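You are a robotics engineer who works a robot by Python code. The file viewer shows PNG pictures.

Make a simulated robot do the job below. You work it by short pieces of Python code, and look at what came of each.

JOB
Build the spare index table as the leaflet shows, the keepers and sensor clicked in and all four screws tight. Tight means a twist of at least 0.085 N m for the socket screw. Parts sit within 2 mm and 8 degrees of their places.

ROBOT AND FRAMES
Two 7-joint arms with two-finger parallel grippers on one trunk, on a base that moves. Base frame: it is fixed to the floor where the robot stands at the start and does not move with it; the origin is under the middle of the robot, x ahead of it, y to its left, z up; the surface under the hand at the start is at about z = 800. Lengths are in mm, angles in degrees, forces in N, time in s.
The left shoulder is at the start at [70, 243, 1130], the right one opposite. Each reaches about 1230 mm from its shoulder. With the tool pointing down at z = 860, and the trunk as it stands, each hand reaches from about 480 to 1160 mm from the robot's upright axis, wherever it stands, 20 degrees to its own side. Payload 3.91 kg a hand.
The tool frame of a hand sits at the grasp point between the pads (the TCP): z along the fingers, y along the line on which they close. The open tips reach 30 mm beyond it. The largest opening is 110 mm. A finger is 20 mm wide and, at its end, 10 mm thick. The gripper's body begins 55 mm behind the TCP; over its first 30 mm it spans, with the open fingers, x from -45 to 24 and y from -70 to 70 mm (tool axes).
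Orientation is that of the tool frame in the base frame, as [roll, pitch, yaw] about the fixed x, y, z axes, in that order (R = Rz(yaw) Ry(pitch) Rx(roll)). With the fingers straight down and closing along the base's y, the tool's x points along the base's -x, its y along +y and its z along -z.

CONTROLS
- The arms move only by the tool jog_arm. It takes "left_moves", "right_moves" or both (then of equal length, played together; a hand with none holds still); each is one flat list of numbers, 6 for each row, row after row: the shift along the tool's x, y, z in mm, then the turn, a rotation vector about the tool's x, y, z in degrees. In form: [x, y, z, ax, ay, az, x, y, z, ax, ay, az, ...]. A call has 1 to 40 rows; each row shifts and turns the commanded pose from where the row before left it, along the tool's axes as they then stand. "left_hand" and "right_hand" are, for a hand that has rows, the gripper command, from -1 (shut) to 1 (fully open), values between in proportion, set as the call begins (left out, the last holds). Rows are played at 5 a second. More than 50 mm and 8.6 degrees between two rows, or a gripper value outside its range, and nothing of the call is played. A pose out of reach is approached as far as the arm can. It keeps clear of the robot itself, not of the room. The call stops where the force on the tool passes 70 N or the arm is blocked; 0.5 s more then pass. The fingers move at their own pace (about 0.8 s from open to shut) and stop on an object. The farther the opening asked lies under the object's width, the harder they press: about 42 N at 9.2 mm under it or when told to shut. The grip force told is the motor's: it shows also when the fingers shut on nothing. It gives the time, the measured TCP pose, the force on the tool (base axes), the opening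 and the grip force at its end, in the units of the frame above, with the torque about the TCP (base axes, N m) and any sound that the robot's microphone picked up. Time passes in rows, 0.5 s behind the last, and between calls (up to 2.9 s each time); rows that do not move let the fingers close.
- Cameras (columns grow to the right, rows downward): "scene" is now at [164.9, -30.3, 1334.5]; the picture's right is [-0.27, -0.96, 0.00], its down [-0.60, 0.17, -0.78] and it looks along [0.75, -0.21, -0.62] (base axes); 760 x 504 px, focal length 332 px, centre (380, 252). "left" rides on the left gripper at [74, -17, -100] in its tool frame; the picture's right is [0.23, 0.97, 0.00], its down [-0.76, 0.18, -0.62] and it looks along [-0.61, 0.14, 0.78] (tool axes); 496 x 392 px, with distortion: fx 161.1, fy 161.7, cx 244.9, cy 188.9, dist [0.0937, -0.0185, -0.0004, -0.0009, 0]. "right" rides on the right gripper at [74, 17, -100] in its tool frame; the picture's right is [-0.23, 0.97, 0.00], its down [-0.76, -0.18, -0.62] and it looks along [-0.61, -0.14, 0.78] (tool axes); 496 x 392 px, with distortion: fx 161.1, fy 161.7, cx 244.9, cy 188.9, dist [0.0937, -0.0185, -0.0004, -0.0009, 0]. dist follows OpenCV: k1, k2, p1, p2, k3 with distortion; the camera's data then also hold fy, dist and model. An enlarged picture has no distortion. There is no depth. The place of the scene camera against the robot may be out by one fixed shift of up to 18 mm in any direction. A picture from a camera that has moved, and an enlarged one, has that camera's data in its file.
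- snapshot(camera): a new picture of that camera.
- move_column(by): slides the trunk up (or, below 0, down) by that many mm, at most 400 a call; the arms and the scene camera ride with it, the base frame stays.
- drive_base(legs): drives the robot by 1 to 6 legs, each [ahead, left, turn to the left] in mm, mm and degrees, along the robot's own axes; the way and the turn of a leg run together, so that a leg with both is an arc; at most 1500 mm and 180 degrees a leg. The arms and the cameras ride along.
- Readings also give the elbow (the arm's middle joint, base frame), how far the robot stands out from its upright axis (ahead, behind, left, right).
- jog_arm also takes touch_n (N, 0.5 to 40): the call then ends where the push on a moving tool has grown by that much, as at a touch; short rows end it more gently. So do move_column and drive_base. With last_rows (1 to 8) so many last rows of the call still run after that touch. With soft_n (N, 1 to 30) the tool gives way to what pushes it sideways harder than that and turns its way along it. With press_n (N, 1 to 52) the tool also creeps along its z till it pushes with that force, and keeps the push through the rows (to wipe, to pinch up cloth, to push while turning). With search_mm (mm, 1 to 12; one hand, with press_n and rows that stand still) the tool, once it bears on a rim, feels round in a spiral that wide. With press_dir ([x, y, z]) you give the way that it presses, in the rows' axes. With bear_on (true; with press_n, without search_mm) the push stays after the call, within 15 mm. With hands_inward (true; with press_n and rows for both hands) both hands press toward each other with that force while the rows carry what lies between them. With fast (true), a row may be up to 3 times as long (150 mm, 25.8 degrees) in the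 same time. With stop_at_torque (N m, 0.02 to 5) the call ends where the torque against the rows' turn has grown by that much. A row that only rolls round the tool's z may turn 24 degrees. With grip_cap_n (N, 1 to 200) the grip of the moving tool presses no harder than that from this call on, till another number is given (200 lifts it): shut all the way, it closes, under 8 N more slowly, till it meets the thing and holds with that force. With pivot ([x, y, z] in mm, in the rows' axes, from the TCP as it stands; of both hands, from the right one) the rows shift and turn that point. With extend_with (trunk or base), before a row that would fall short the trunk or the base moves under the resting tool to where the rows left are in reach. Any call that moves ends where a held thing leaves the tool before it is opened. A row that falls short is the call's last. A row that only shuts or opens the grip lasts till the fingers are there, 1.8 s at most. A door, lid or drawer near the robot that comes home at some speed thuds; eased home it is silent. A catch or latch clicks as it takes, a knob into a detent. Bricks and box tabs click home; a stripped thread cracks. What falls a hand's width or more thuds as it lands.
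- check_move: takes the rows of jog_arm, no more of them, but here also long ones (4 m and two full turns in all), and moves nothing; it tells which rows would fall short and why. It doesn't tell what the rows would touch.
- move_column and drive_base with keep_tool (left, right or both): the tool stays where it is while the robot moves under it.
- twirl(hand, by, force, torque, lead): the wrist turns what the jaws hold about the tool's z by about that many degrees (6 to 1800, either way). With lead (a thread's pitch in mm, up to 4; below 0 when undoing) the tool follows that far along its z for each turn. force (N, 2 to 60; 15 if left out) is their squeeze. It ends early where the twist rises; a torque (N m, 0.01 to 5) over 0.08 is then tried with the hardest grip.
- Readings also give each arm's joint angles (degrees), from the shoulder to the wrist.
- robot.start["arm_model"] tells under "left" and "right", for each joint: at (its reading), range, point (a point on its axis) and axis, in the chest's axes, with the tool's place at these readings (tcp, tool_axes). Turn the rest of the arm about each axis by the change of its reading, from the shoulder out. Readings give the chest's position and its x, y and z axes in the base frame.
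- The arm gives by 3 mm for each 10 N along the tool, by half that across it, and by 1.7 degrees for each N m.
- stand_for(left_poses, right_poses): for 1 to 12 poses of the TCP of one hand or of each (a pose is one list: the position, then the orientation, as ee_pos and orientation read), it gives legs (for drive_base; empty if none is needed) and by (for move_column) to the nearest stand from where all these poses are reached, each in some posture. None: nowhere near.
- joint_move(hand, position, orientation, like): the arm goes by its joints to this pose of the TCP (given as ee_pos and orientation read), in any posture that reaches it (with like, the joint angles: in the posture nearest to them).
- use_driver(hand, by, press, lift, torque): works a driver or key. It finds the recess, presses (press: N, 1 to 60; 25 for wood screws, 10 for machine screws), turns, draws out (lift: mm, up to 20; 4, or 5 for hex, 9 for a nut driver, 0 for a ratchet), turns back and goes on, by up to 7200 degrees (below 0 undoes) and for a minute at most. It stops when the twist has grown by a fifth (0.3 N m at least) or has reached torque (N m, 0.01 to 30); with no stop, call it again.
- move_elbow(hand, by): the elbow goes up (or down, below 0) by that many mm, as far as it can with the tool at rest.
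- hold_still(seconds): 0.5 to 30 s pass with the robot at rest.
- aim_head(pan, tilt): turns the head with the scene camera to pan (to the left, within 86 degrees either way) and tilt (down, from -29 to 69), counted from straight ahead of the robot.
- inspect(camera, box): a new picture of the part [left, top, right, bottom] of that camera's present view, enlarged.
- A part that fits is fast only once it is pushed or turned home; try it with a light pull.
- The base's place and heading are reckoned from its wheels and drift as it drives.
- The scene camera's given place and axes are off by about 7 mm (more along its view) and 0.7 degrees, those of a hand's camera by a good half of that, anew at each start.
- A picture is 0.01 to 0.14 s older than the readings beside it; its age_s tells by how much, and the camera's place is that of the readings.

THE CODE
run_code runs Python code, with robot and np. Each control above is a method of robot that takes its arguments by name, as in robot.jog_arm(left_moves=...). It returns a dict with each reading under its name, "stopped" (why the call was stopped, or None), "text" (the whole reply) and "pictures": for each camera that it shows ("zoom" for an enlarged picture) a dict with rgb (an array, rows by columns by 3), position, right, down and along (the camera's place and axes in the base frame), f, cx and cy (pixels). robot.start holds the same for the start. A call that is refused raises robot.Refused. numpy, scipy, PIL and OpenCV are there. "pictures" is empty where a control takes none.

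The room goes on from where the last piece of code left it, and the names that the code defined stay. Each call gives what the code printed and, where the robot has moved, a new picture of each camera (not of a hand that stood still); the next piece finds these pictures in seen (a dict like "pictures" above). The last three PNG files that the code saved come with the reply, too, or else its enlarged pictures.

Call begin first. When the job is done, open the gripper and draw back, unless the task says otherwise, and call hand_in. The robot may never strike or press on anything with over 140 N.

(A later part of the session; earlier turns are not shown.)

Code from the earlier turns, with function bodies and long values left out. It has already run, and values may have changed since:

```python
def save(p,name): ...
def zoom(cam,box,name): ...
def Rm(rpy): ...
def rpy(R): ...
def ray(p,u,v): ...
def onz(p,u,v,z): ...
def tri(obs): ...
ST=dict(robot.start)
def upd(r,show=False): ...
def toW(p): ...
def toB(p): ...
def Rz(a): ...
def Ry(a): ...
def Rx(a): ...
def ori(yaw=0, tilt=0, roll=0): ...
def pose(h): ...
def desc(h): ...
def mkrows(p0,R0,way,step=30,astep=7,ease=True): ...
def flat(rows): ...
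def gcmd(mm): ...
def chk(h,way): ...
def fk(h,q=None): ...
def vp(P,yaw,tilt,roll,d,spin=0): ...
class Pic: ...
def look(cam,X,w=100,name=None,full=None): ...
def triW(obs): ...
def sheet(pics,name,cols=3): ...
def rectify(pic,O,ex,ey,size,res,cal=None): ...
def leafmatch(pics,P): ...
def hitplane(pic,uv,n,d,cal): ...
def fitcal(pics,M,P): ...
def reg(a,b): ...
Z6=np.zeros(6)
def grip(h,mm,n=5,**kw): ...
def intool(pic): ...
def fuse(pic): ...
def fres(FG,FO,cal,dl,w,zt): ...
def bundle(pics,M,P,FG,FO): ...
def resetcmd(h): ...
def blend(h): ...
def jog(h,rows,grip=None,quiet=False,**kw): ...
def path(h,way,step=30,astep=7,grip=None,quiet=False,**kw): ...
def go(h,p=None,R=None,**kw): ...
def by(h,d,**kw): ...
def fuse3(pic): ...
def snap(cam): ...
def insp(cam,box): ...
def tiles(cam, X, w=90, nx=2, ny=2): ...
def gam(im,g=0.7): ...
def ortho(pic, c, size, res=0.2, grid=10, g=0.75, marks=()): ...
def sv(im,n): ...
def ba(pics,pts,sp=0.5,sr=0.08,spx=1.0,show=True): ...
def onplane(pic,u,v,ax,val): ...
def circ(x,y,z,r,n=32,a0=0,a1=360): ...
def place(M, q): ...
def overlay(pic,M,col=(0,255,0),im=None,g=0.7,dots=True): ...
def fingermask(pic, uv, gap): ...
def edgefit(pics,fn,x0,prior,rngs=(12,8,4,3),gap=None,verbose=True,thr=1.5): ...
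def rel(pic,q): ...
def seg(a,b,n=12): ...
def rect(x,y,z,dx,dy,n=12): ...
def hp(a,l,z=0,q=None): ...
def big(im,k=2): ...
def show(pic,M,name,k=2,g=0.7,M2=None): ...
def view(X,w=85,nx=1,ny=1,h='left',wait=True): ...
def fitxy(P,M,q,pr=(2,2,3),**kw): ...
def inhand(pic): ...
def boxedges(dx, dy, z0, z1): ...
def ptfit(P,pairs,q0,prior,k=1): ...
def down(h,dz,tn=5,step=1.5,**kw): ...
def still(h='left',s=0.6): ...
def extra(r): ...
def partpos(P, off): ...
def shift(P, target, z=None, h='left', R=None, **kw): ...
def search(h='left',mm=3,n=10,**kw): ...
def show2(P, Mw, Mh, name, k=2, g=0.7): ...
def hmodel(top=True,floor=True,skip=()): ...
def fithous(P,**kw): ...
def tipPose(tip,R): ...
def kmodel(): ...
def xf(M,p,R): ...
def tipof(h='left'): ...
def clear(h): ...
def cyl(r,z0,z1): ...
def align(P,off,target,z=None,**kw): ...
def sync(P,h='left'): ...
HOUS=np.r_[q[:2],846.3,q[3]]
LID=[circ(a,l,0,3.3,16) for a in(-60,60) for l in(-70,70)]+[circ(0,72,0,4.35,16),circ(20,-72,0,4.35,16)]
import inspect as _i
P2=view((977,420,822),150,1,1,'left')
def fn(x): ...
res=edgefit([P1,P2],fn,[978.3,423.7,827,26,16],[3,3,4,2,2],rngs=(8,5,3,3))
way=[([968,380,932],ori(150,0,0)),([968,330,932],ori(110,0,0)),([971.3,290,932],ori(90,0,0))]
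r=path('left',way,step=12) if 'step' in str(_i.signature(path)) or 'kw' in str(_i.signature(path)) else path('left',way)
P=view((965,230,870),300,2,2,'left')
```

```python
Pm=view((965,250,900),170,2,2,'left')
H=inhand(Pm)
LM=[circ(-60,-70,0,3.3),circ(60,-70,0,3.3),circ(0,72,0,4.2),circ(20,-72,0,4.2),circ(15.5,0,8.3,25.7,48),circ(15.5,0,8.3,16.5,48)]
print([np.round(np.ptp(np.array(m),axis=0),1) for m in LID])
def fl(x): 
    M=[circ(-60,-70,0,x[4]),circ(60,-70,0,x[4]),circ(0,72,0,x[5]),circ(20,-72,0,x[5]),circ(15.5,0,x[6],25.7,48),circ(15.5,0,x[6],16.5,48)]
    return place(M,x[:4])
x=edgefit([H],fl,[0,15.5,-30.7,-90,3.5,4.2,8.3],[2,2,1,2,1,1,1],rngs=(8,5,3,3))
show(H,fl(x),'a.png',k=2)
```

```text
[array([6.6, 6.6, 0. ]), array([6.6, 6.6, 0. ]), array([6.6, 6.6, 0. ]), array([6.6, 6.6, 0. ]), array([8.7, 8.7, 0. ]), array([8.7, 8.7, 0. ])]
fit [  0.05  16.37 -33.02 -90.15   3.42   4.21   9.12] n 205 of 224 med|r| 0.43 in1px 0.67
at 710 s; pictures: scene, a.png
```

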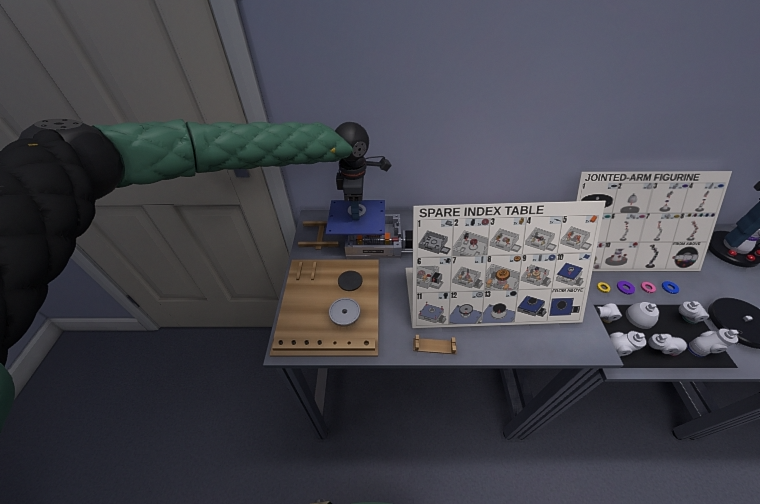

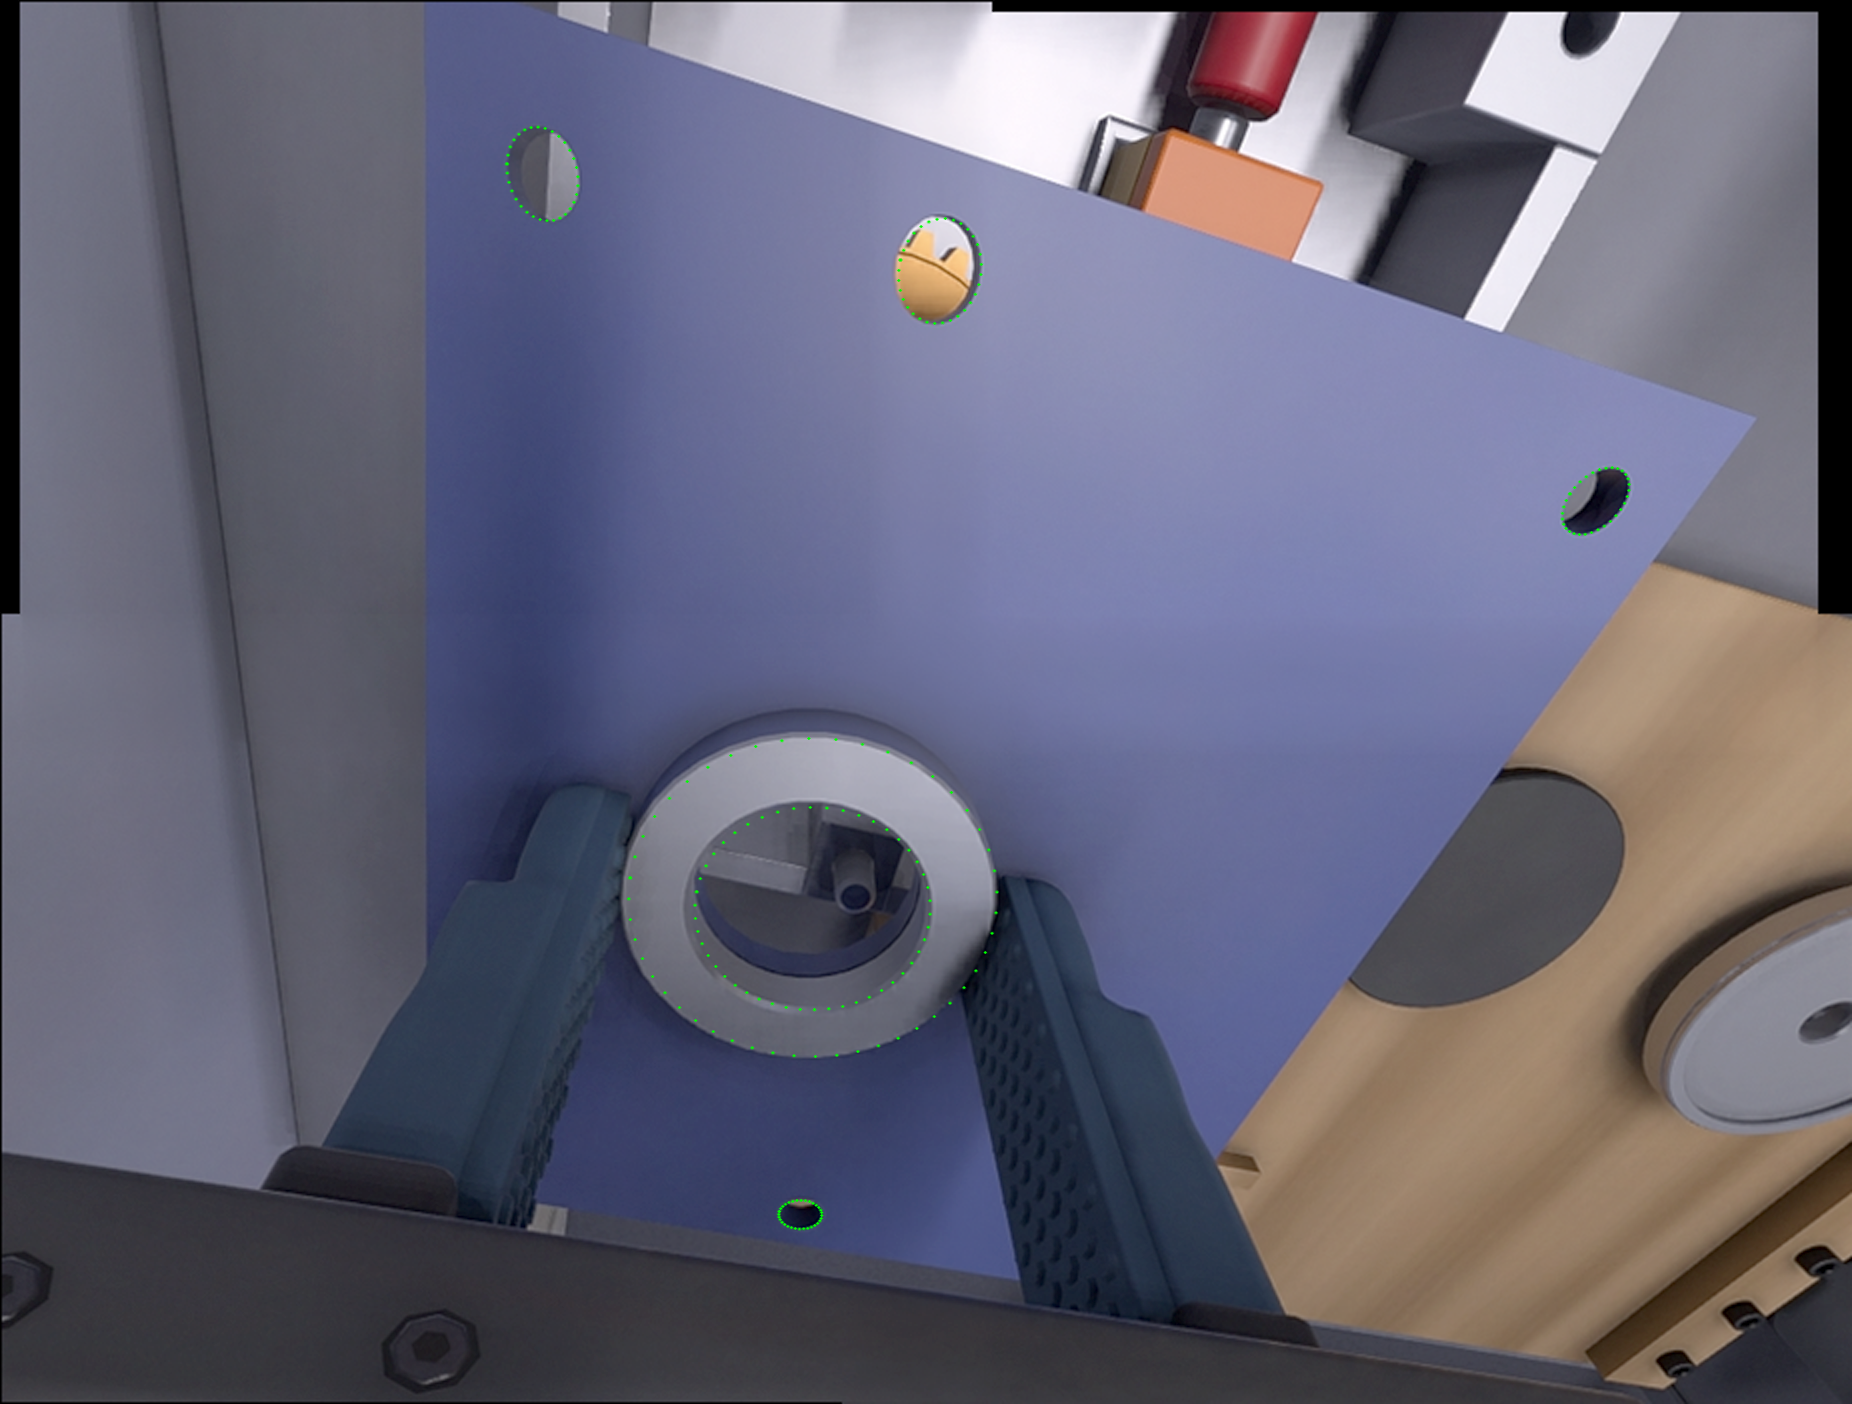

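```python
LX=x.copy()
def hm2(q=None):
    M=[circ(15.5,0,22.7,5),circ(0,72,12.5,3),circ(20,-72,12.5,3),circ(20,-72,0,4),circ(0,72,0,4),circ(15.5,0,9.7,16),circ(-60,-70,0,3),circ(60,-70,0,3),circ(-60,70,0,3),circ(60,70,0,3),rect(0,0,0,140,160)]
    return place(M,HOUS if q is None else q)
print(hp(15.5,0,0))
tgt=hp(15.5,0,0)[:2]+np.array([0.5,0])
r=shift(Pm,tgt,z=915,R=ori(90.15,0,0),step=10)
P=view((965,200,860),200,2,2,'left'); print(P.tool[0])
show2(P,hm2(),fl(LX),'a.png',k=2)
```

```text
[971.34 241.62 846.3 ]
left p=[972.02 241.22 914.8 ] yaw=90.10 tilt=-0.40 roll=-0.30 gap=51.5 gf=41.8 F=[ 0.46 -0.56 -4.1 ] T=[ 0.04 -0.08  0.02]
[972.12 242.01 915.32]
Traceback (most recent call last):
  File "code122", line 9, in <module>
    show2(P,hm2(),fl(LX),'a.png',k=2)
    ~~~~~^^^^^^^^^^^^^^^^^^^^^^^^^^^^
  File "code54", line 5, in show2
    return show(P,[m@Rh.T+p for m in Mh],name,k,g,M2=Mw)
  File "code32", line 23, in show
    if M2: im=overlay(d,M2,(255,60,60),im)
              ~~~~~~~^^^^^^^^^^^^^^^^^^^^^
  File "code29", line 17, in overlay
    for u,v in uv:
        ^^^
ValueError: too many values to unpack (expected 2)
at 712 s; pictures: scene, left, 1066_zoom.png, 1067_zoom.png, 1068_zoom.png
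```

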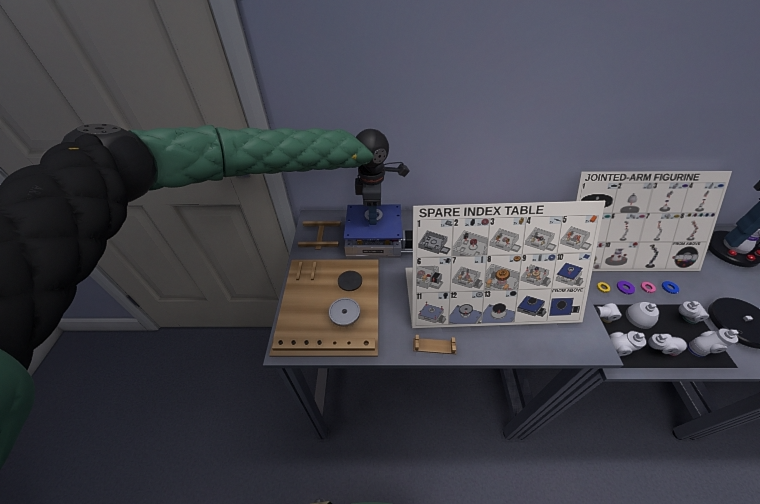

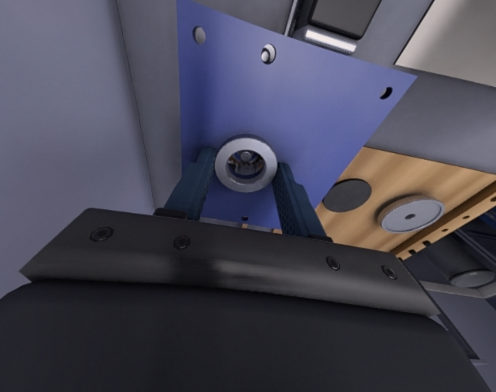

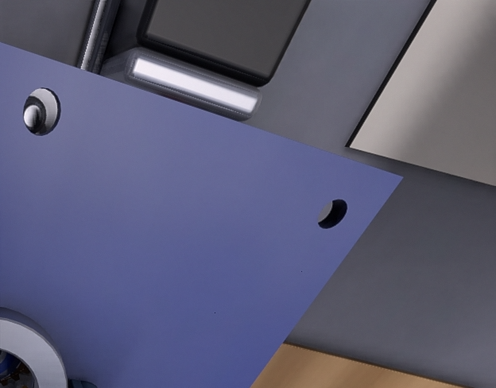

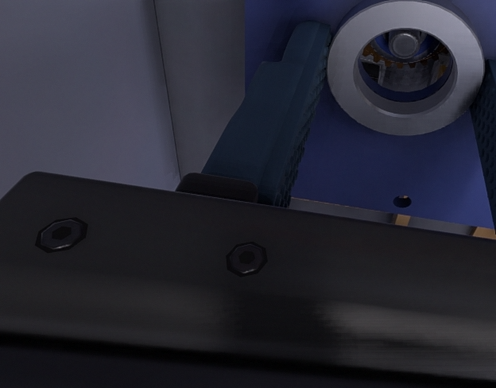

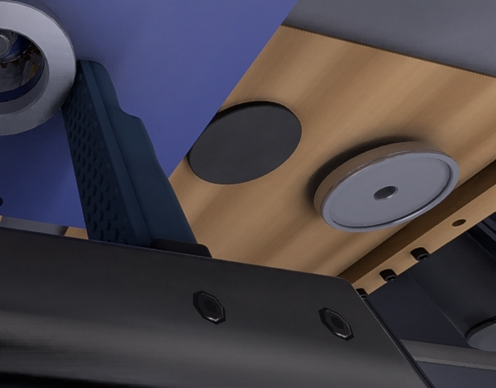

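```python
def hm2(q=None):
    M=[circ(15.5,0,22.7,5),circ(0,72,12.5,3),circ(20,-72,12.5,3),circ(20,-72,12.5-1,4),circ(15.5,0,9.7,16)]
    return place(M,HOUS if q is None else q)
r=down('left',17,tn=4,step=3)
Pa=view(hp(20,-72,15),40,1,1,'left'); print(Pa.tool[0])
Pb=view(hp(15.5,0,22),50,1,1,'left')
Pc=view(hp(0,72,15),30,1,1,'left')
for p_,n_ in ((Pa,'a'),(Pb,'b'),(Pc,'c')): show2(p_,hm2(),fl(LX),n_+'.png',k=2)
```

```text
left p=[970.63 241.92 897.4 ] yaw=90.10 tilt=-0.40 roll=-0.20 gap=51.5 gf=42.2 F=[ 0.23  0.21 -4.8 ] T=[-0.01 -0.04 -0.01]
[971.44 241.62 898.  ]
at 715 s; pictures: scene, left, a.png, b.png, c.png
```

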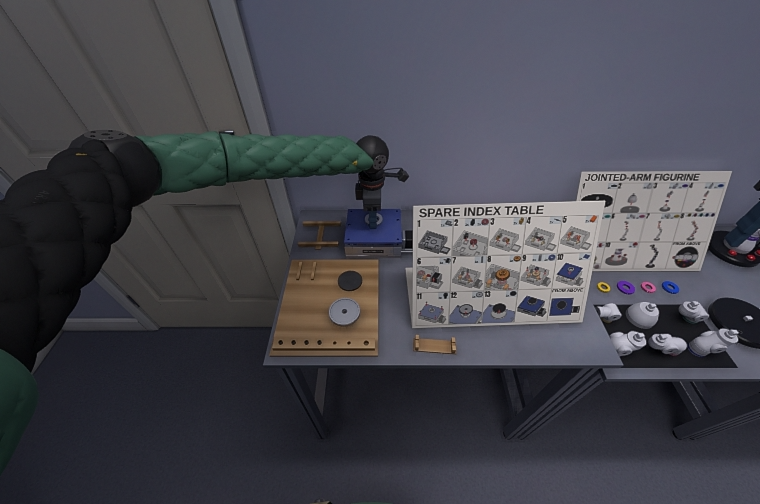

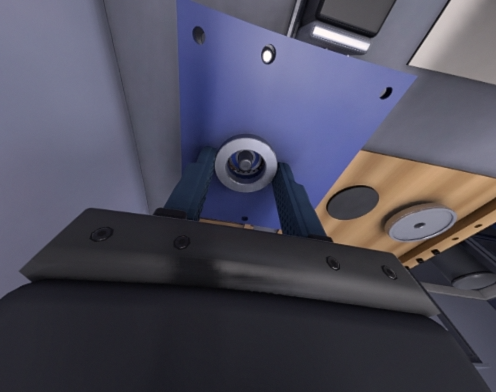

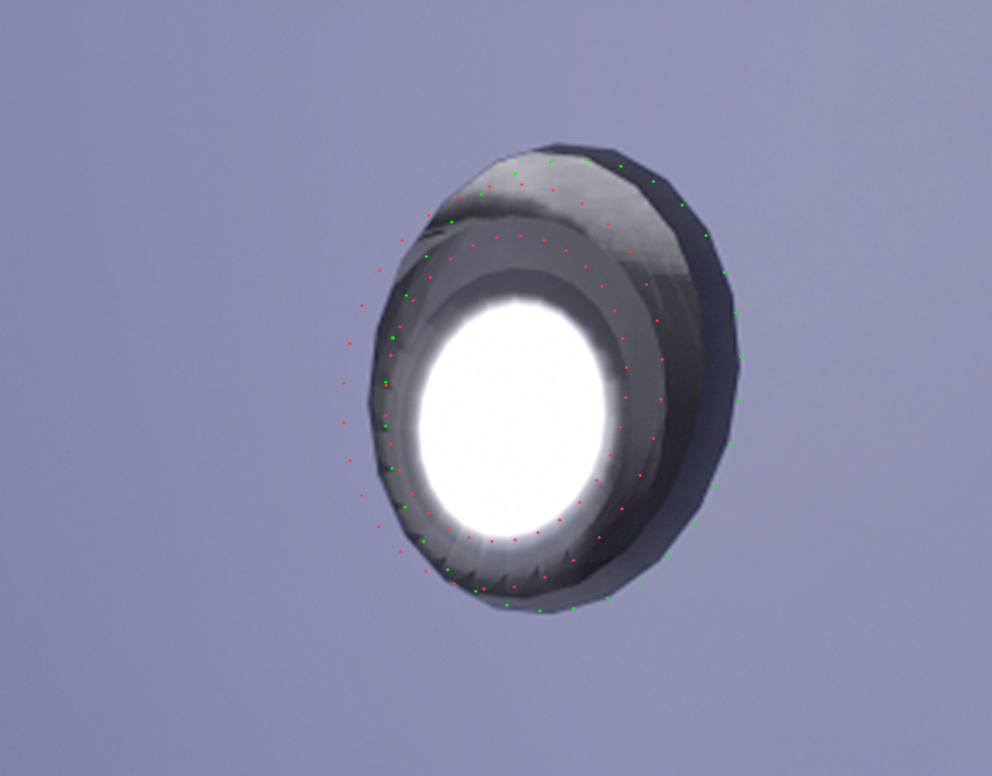

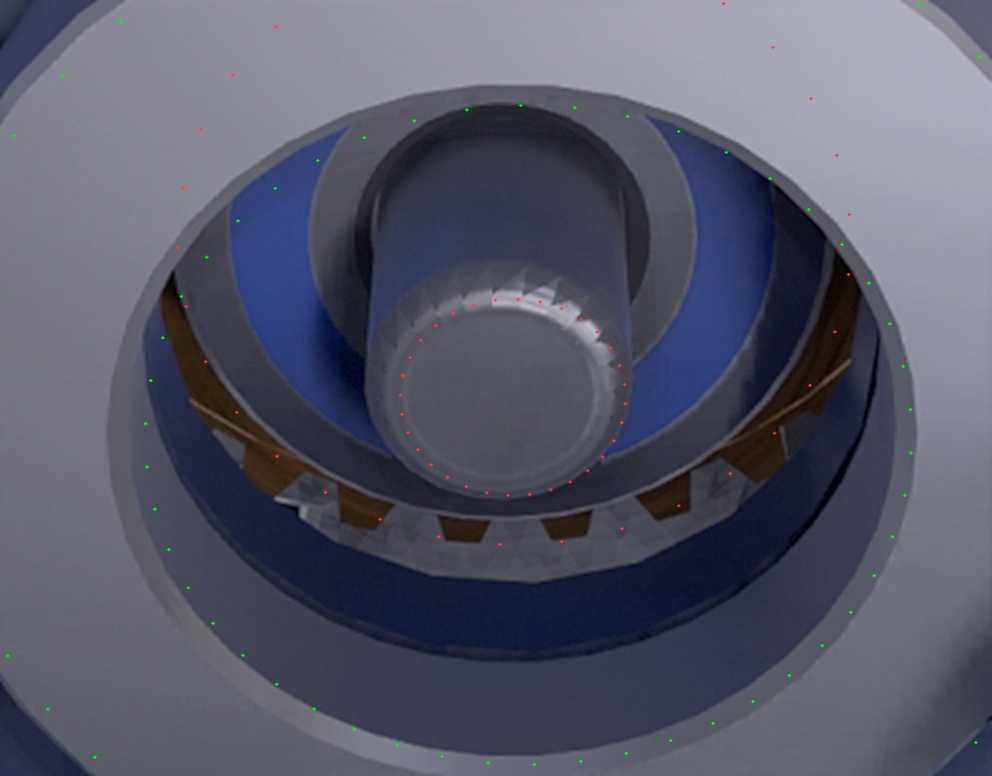

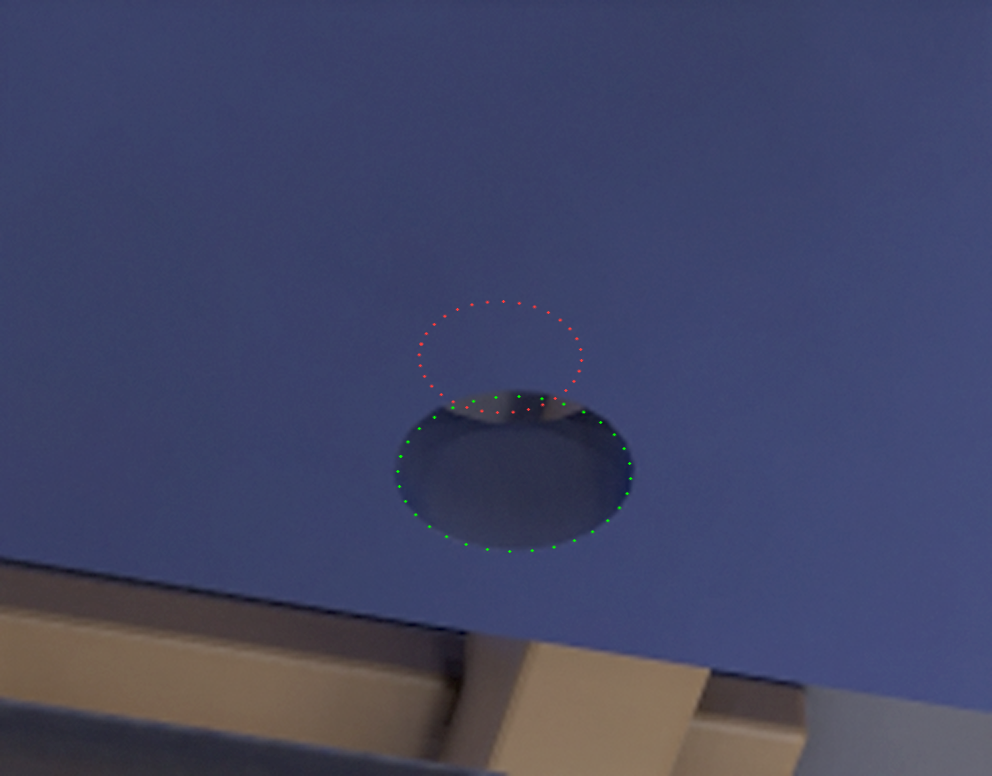

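```python
zt=Pa.tool[0][2]-33
print('hole R',Pa.onz(554/2,378/2,zt),'dowel R',Pa.onz(513/2,417/2,858))
print('hole L',Pc.onz(515/2,470/2,zt))
print('shaft',[Pb.onz(499/2,392/2,z) for z in (867,869)])
def fb(x): return [circ(x[0],x[1],x[2],6.6,48),circ(x[0],x[1],x[2],9.3,48)]
print('bearing centre',[Pb.onz(503/2,238/2,z) for z in (854,856)])
print('ring',Pb.onz(512/2,432/2,zt+9))
p,R=Pa.tool
print('lid model', [np.round(np.mean(m,0)@np.column_stack([-R[:,0],R[:,1],-R[:,2]]).T+p,2) for m in fl(LX)])
print(hp(20,-72,0),hp(0,72,0))
```

```text
hole R [975.38 169.25 865.  ] dowel R [975.44 170.06 858.  ]
hole L [955.39 312.67 865.  ]
shaft [array([971.72, 242.57, 867.  ]), array([971.98, 241.44, 869.  ])]
bearing centre [array([971.84, 241.61, 854.  ]), array([972.07, 240.61, 856.  ])]
ring [971.62 240.39 874.  ]
lid model [array([895.28, 171.49, 865.05]), array([1015.28,  171.41,  865.59]), array([955.4 , 313.45, 864.48]), array([975.3 , 169.43, 865.42]), array([971.21, 241.49, 874.1 ]), array([971.02, 241.49, 874.1 ])]
[975.87 169.62 846.3 ] [955.81 313.61 846.3 ]
at 715 s; pictures: none, as the robot has not moved
```

```python
r=by('left',[0.3,0.7,0])
r=down('left',19,tn=7,step=1.0)
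Pa=view(hp(20,-72,10),40,1,1,'left'); print(Pa.tool[0])
Pb=view(hp(15.5,0,18),50,1,1,'left')
Pc=view(hp(0,72,10),30,1,1,'left')
sheet([Pa.rgb,Pb.rgb,gam(Pc.rgb,0.6)],'a.png',3)
```

```text
left p=[971.06 243.42 897.9 ] yaw=90.10 tilt=-0.40 roll=-0.30 gap=51.5 gf=42.5 F=[-0.53  0.21 -3.6 ] T=[ 0.02 -0.05 -0.01]
  >> stopped in row 18 (left hand): the force on the tool changed by as much as was asked; the commanded pose now lies on the row's line, as far along as the tool got | 
left p=[971.78 243.52 883.6 ] yaw=90.00 tilt=-0.10 roll=0.10 gap=51.5 gf=42.6 F=[-1.92 -0.84 -4.  ] T=[ 0.01 -0.02  0.05]
[972.23 242.67 885.12]
at 721 s; pictures: scene, left, a.png
```

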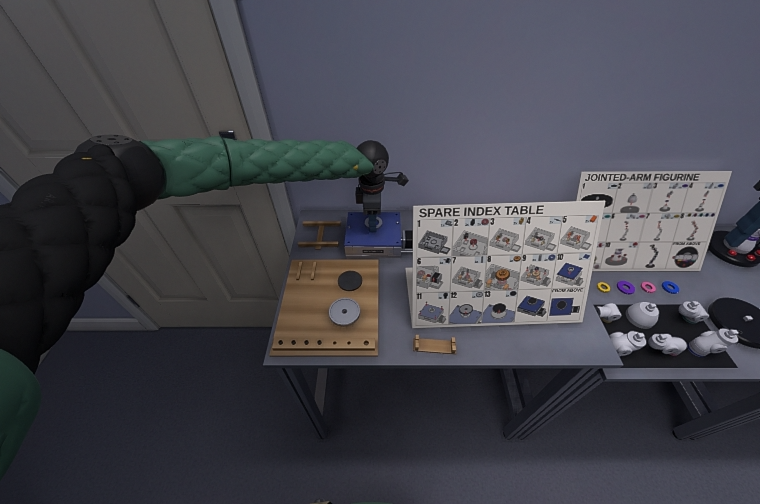

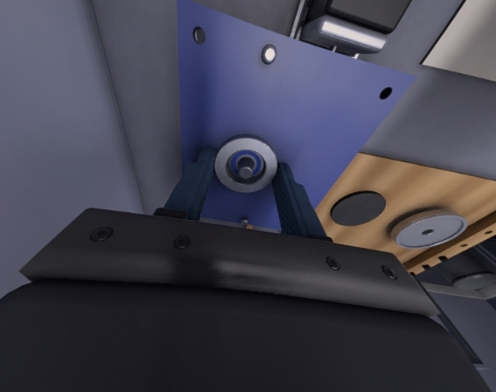

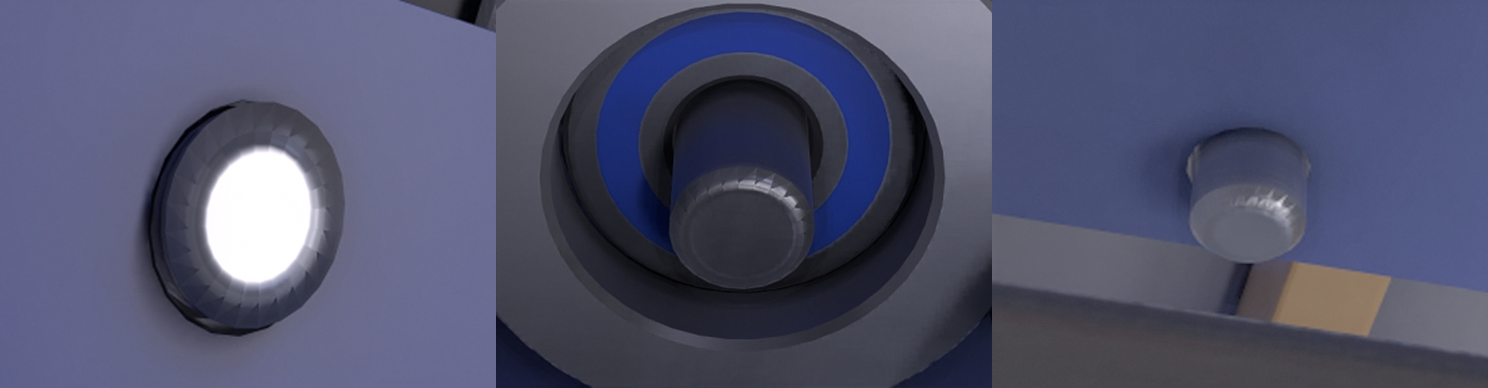

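```python
r=jog('left',[Z6]*8,None,press_n=15)
print(desc('left'))
r=by('left',[0,0,0.0]) if False else None
resetcmd('left')
r=still('left')
```

```text
left p=[971.96 243.38 883.4 ] yaw=90.00 tilt=-0.20 roll=0.10 gap=51.5 gf=42.1 F=[-3.44  1.12 10.9 ] T=[ 0.03  0.23 -0.13]
left p=[971.96 243.38 883.4 ] yaw=90.00 tilt=-0.20 roll=0.10 gap=51.5 gf=42.1 F=[-3.44  1.12 10.9 ] T=[ 0.03  0.23 -0.13]
left p=[971.96 243.38 883.3 ] yaw=90.00 tilt=-0.20 roll=0.10 gap=51.5 gf=41.5 F=[-4.23  1.43 11.1 ] T=[ 0.03 -0.14  0.17]
at 724 s; pictures: scene
```

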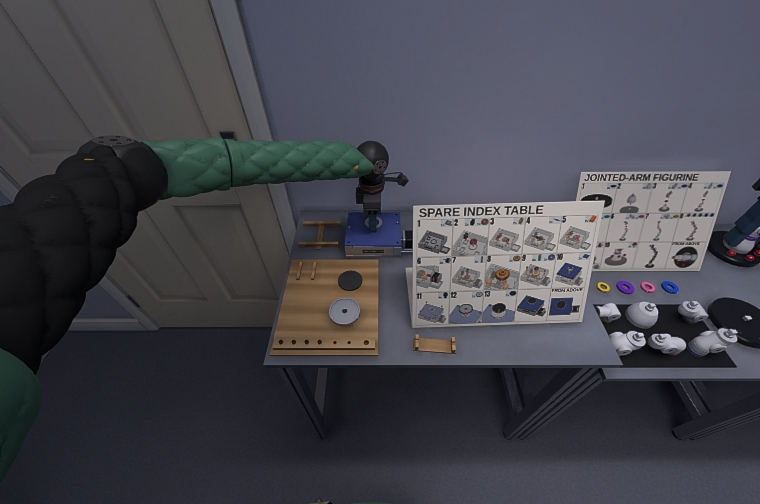

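```python
r=jog('left',[Z6]*4,gcmd(66))
r=by('left',[0,0,50],step=12)
P=view((956,230,852),260,2,2,'left'); print(P.tool[0])
def fl2(x):
    M=[circ(-60,-70,0,3.4),circ(60,-70,0,3.4),circ(-60,70,0,3.4),circ(60,70,0,3.4),circ(15.5,0,x[4],26,48)]
    return place(M,x[:4])
x=edgefit([P],fl2,[956.3,242.5,851,0,9],[2,2,2,1,1],rngs=(6,4,3,3))
show(P,fl2(x),'a.png',k=2)
z=robot.inspect(camera='scene',box=[330,195,420,270])
sv(big(z['pictures']['zoom']['rgb'],2) if False else z['pictures']['zoom']['rgb'],'b.png')
```

```text
left p=[971.43 242.82 885.5 ] yaw=90.00 tilt=-0.10 roll=0.00 gap=66.5 gf=0.0 F=[-0.1  -1.02  0.2 ] T=[-0.03  0.02  0.03]
  (cmd/meas differ [-0.81 -0.9  -5.5 ] )
left p=[971.15 242.48 927.9 ] yaw=90.00 tilt=-0.10 roll=0.00 gap=66.5 gf=0.1 F=[-0.11  0.5  -0.8 ] T=[-0.02 -0.01  0.  ]
[971.79 242.33 927.58]
fit [955.62 242.06 851.28  -0.25   8.9 ] n 126 of 176 med|r| 0.43 in1px 0.84
at 728 s; pictures: scene, left, a.png, b.png
```

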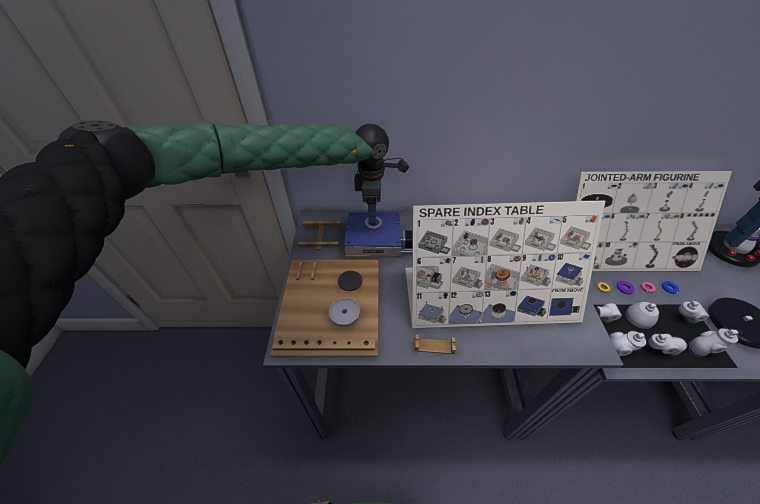

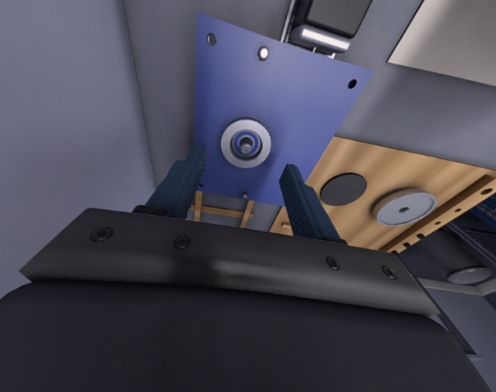

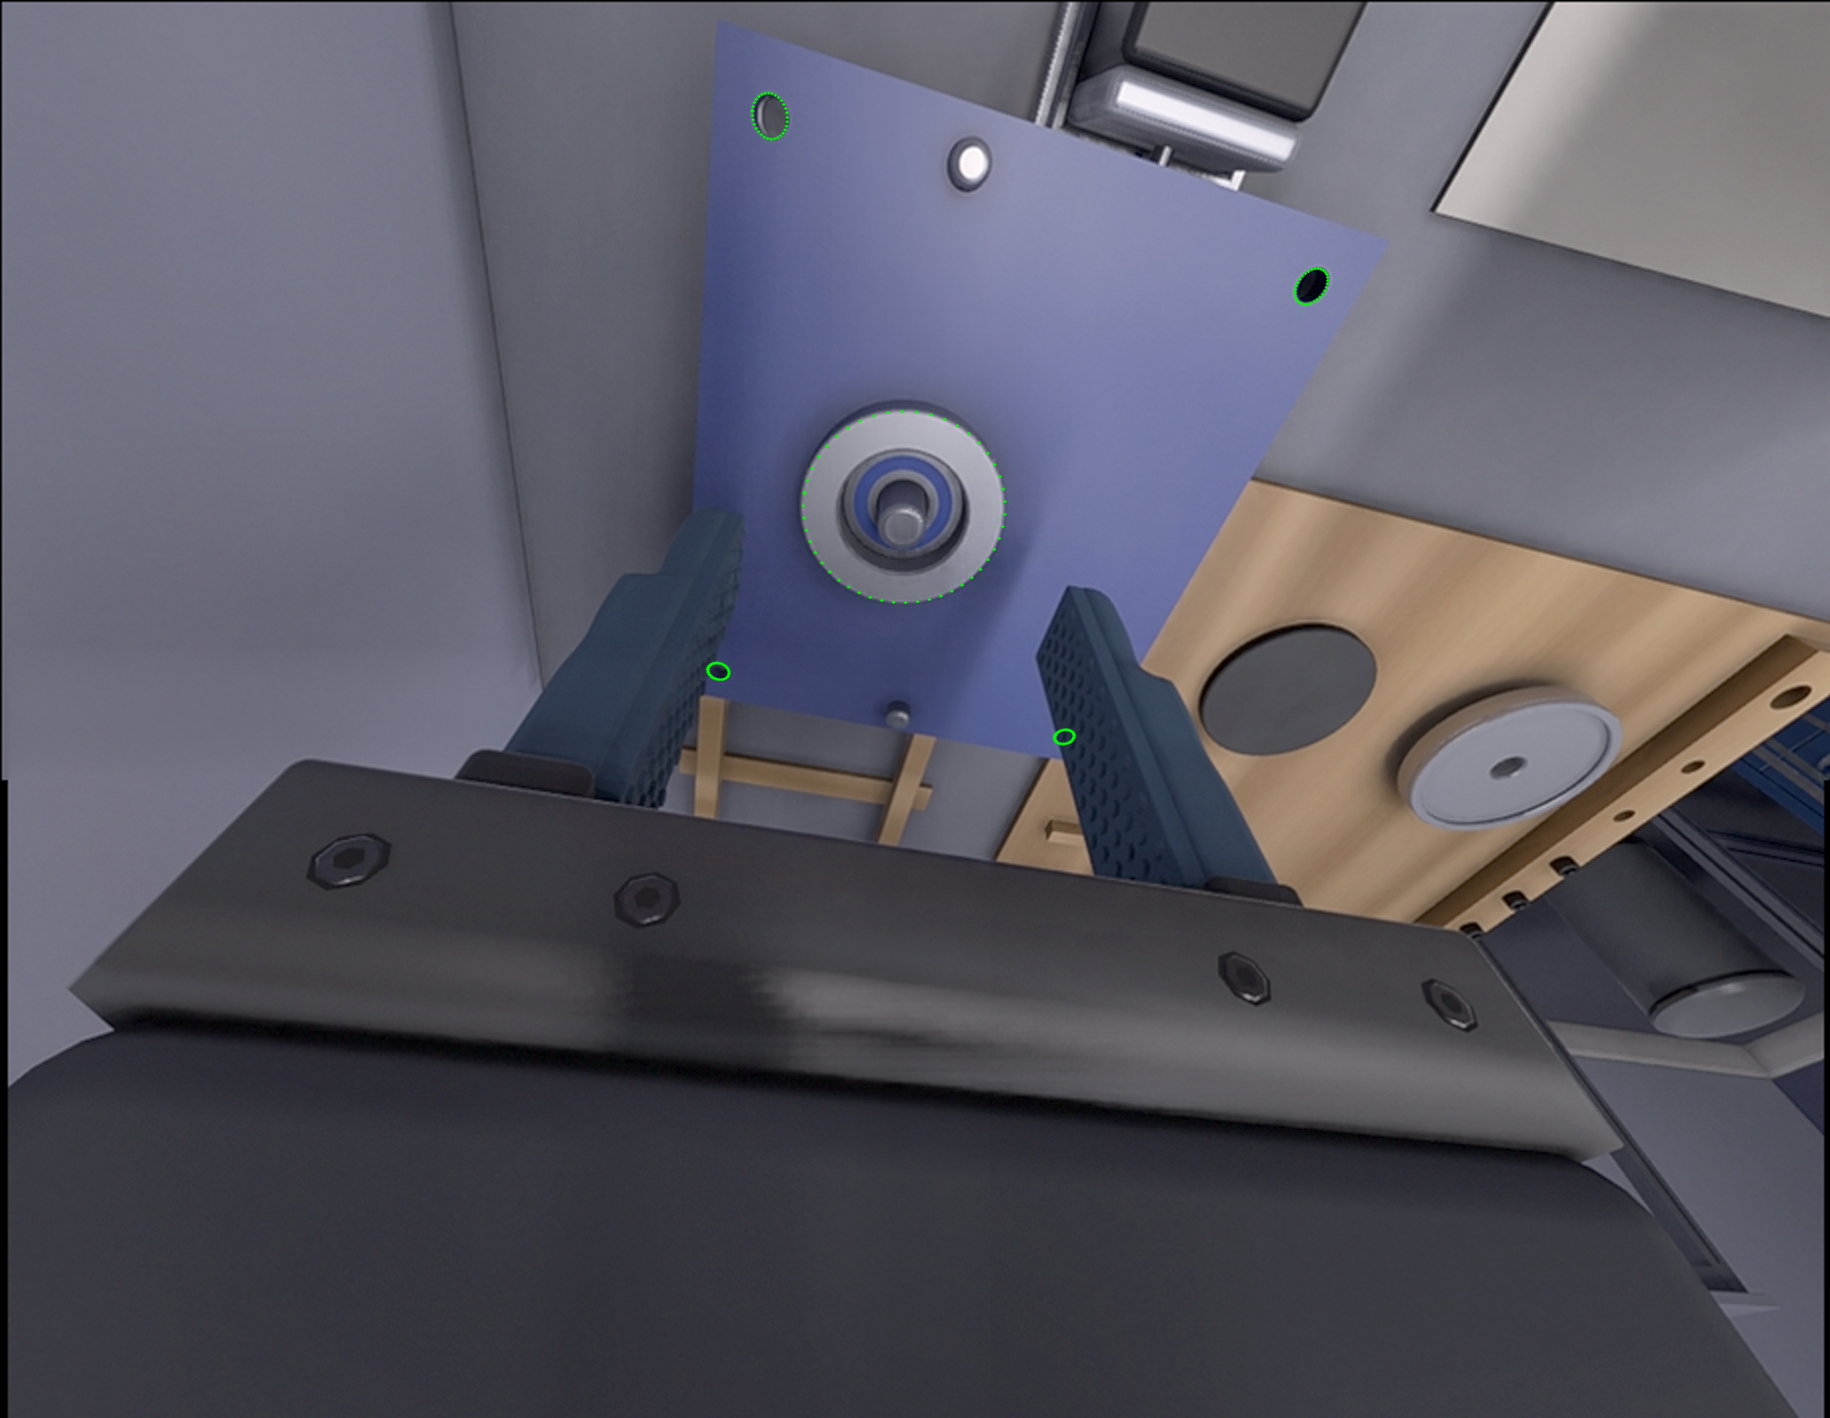

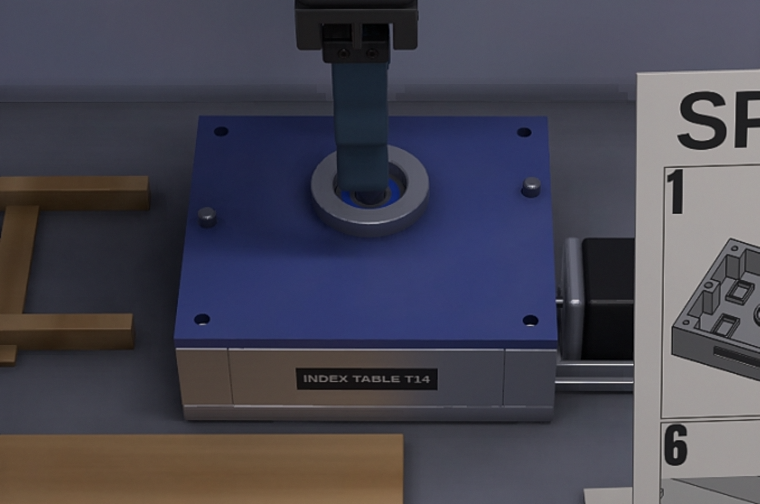

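```python
z1=robot.inspect(camera='scene',box=[410,285,520,330])['pictures']['zoom']['rgb']
z2=robot.inspect(camera='scene',box=[410,292,456,328])['pictures']['zoom']['rgb']
z3=robot.inspect(camera='scene',box=[505,280,595,330])['pictures']['zoom']['rgb']
sv(z1,'a.png');sv(z2,'b.png');sv(z3,'c.png')
```

```text
at 728 s; pictures: a.png, b.png, c.png
```

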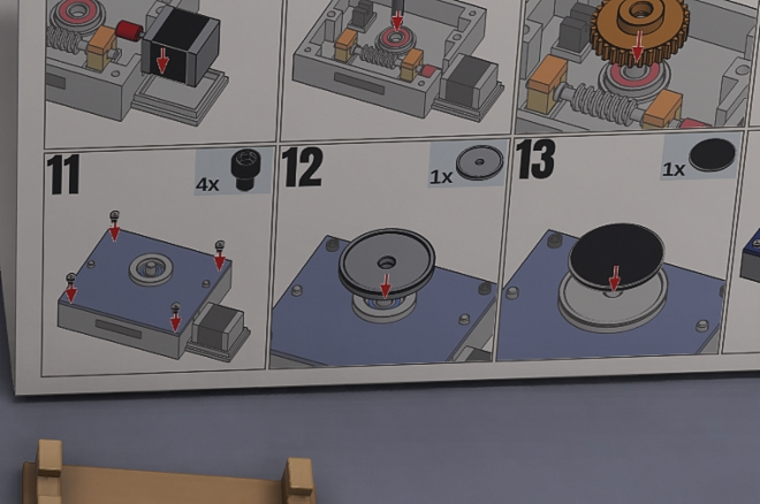

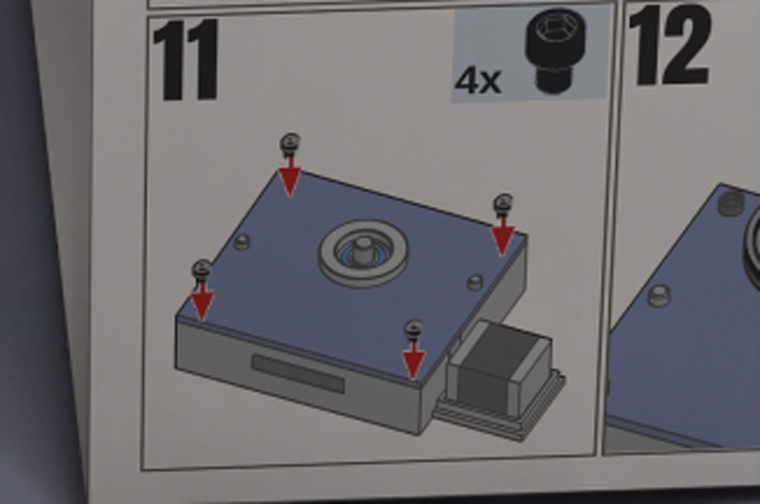

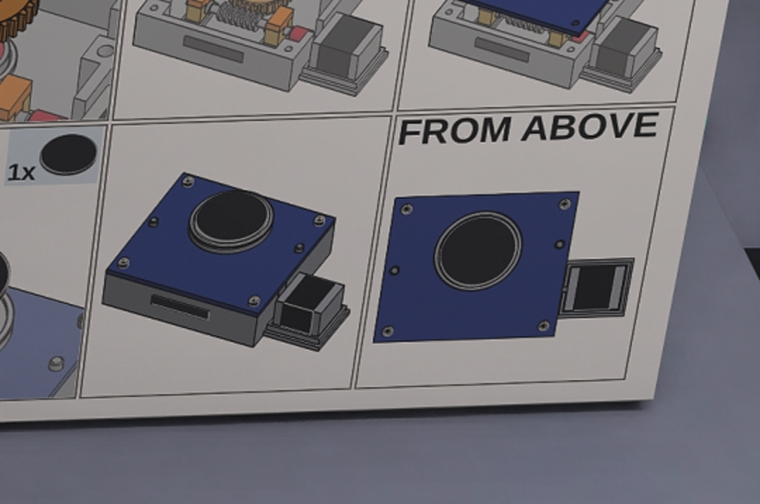

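```python
LIDQ=np.array([955.8,242.0,852.3,-0.1])
sync(P)
way=[([930,340,940],ori(90,0,0)),([609,360,930],ori(90,0,0)),([608.8,360.3,880],ori(90,0,0))]
print(chk('left',way))
r=path('left',way,grip=gcmd(24))
P=view((608.8,365,824),90,1,1,'left'); print(P.tool[0])
def fs(x): return [circ(x[0],x[1],x[2],5,32)]
show(P,fs([608.8,360.3,826])+fs([608.8,390.7,826]),'a.png',k=2)
print(ST['left'] if False else clear('left'))
```

```text
every row is in reach
left p=[607.14 357.79 878.6 ] yaw=90.10 tilt=0.10 roll=0.00 gap=24.2 gf=0.1 F=[ 1.12 -0.06 -0.1 ] T=[-0.01 -0.01  0.  ]
[608.18 358.52 879.25]
([(704, 0.55), (279, 1.0), (230, 1.0)], array([ 553.,  834., 1229.]), array([ 599.,  360., 1074.]))
at 733 s; pictures: scene, left, a.png
```

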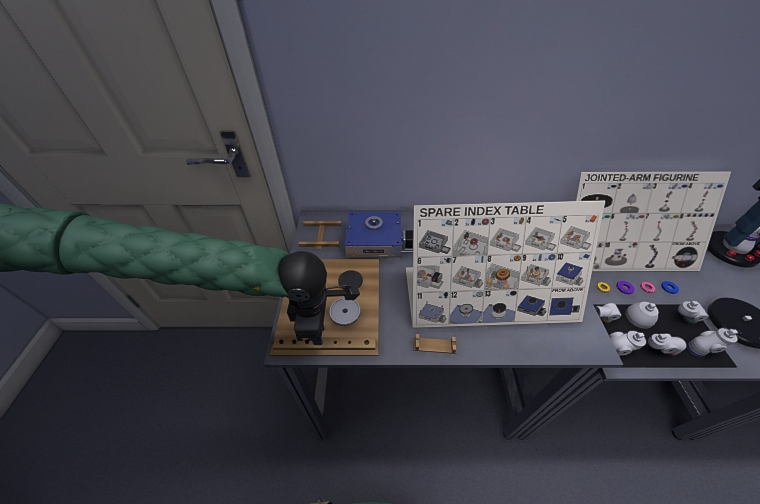

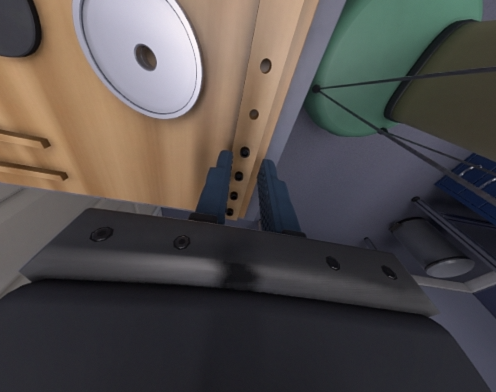

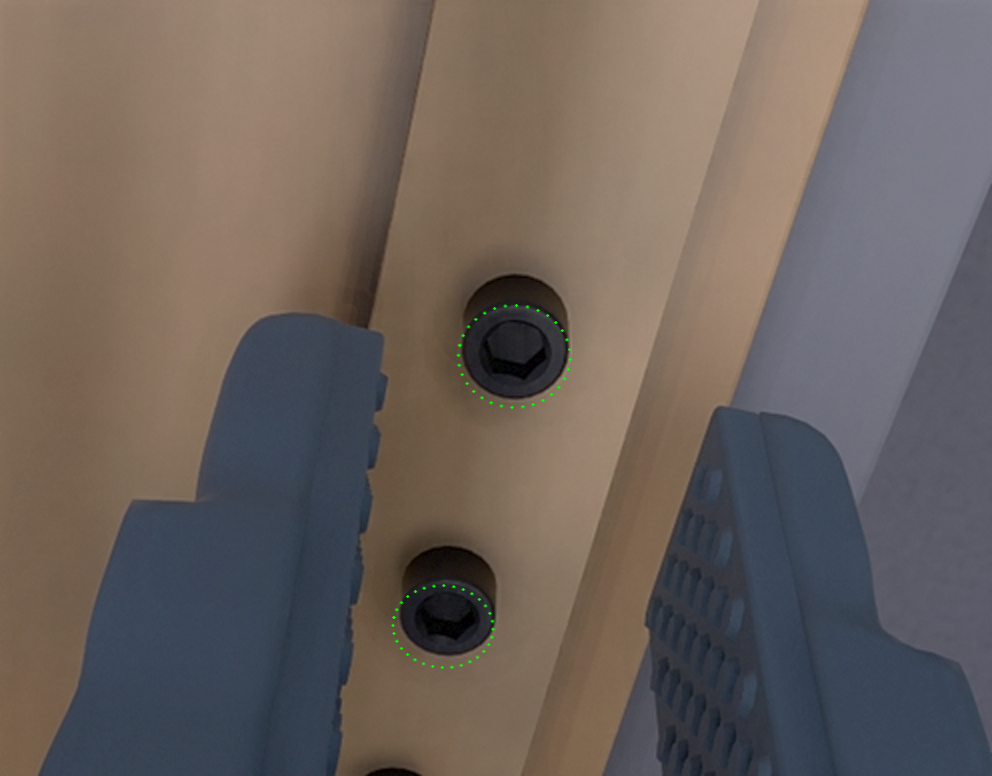

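```python
def headM(x): # x: u,v,ztop
    return [circ(x[0],x[1],x[2],4.9,32)]
def fithead(P,x0,pz=0.01):
    return edgefit([P],headM,x0,[2,2,pz],rngs=(10,6,4,3))
c=P.onz(516/2,351/2,826); print(c)
r=shift(P,c[:2],z=858)
r=down('left',12,tn=3,step=1.0)
P=view((608.8,360,824),45,1,1,'left'); print(P.tool[0])
zr=P.tool[0][2]-30
show(P,headM([c[0],c[1],826])+[circ(c[0],c[1],820,5)],'a.png',k=2)
```

```text
[608.69 359.72 826.  ]
left p=[609.63 360.08 857.3 ] yaw=90.10 tilt=0.10 roll=0.00 gap=24.2 gf=0.0 F=[0.06 0.35 0.2 ] T=[0.   0.   0.01]
  >> stopped in row 12 (left hand): the force on the tool changed by as much as was asked; the commanded pose now lies on the row's line, as far along as the tool got | 
left p=[608.43 361.08 850.3 ] yaw=90.10 tilt=0.10 roll=0.00 gap=24.2 gf=0.0 F=[-0.64  0.7   0.3 ] T=[-0.01 -0.01 -0.02]
[608.67 360.97 850.  ]
at 737 s; pictures: scene, left, a.png
```

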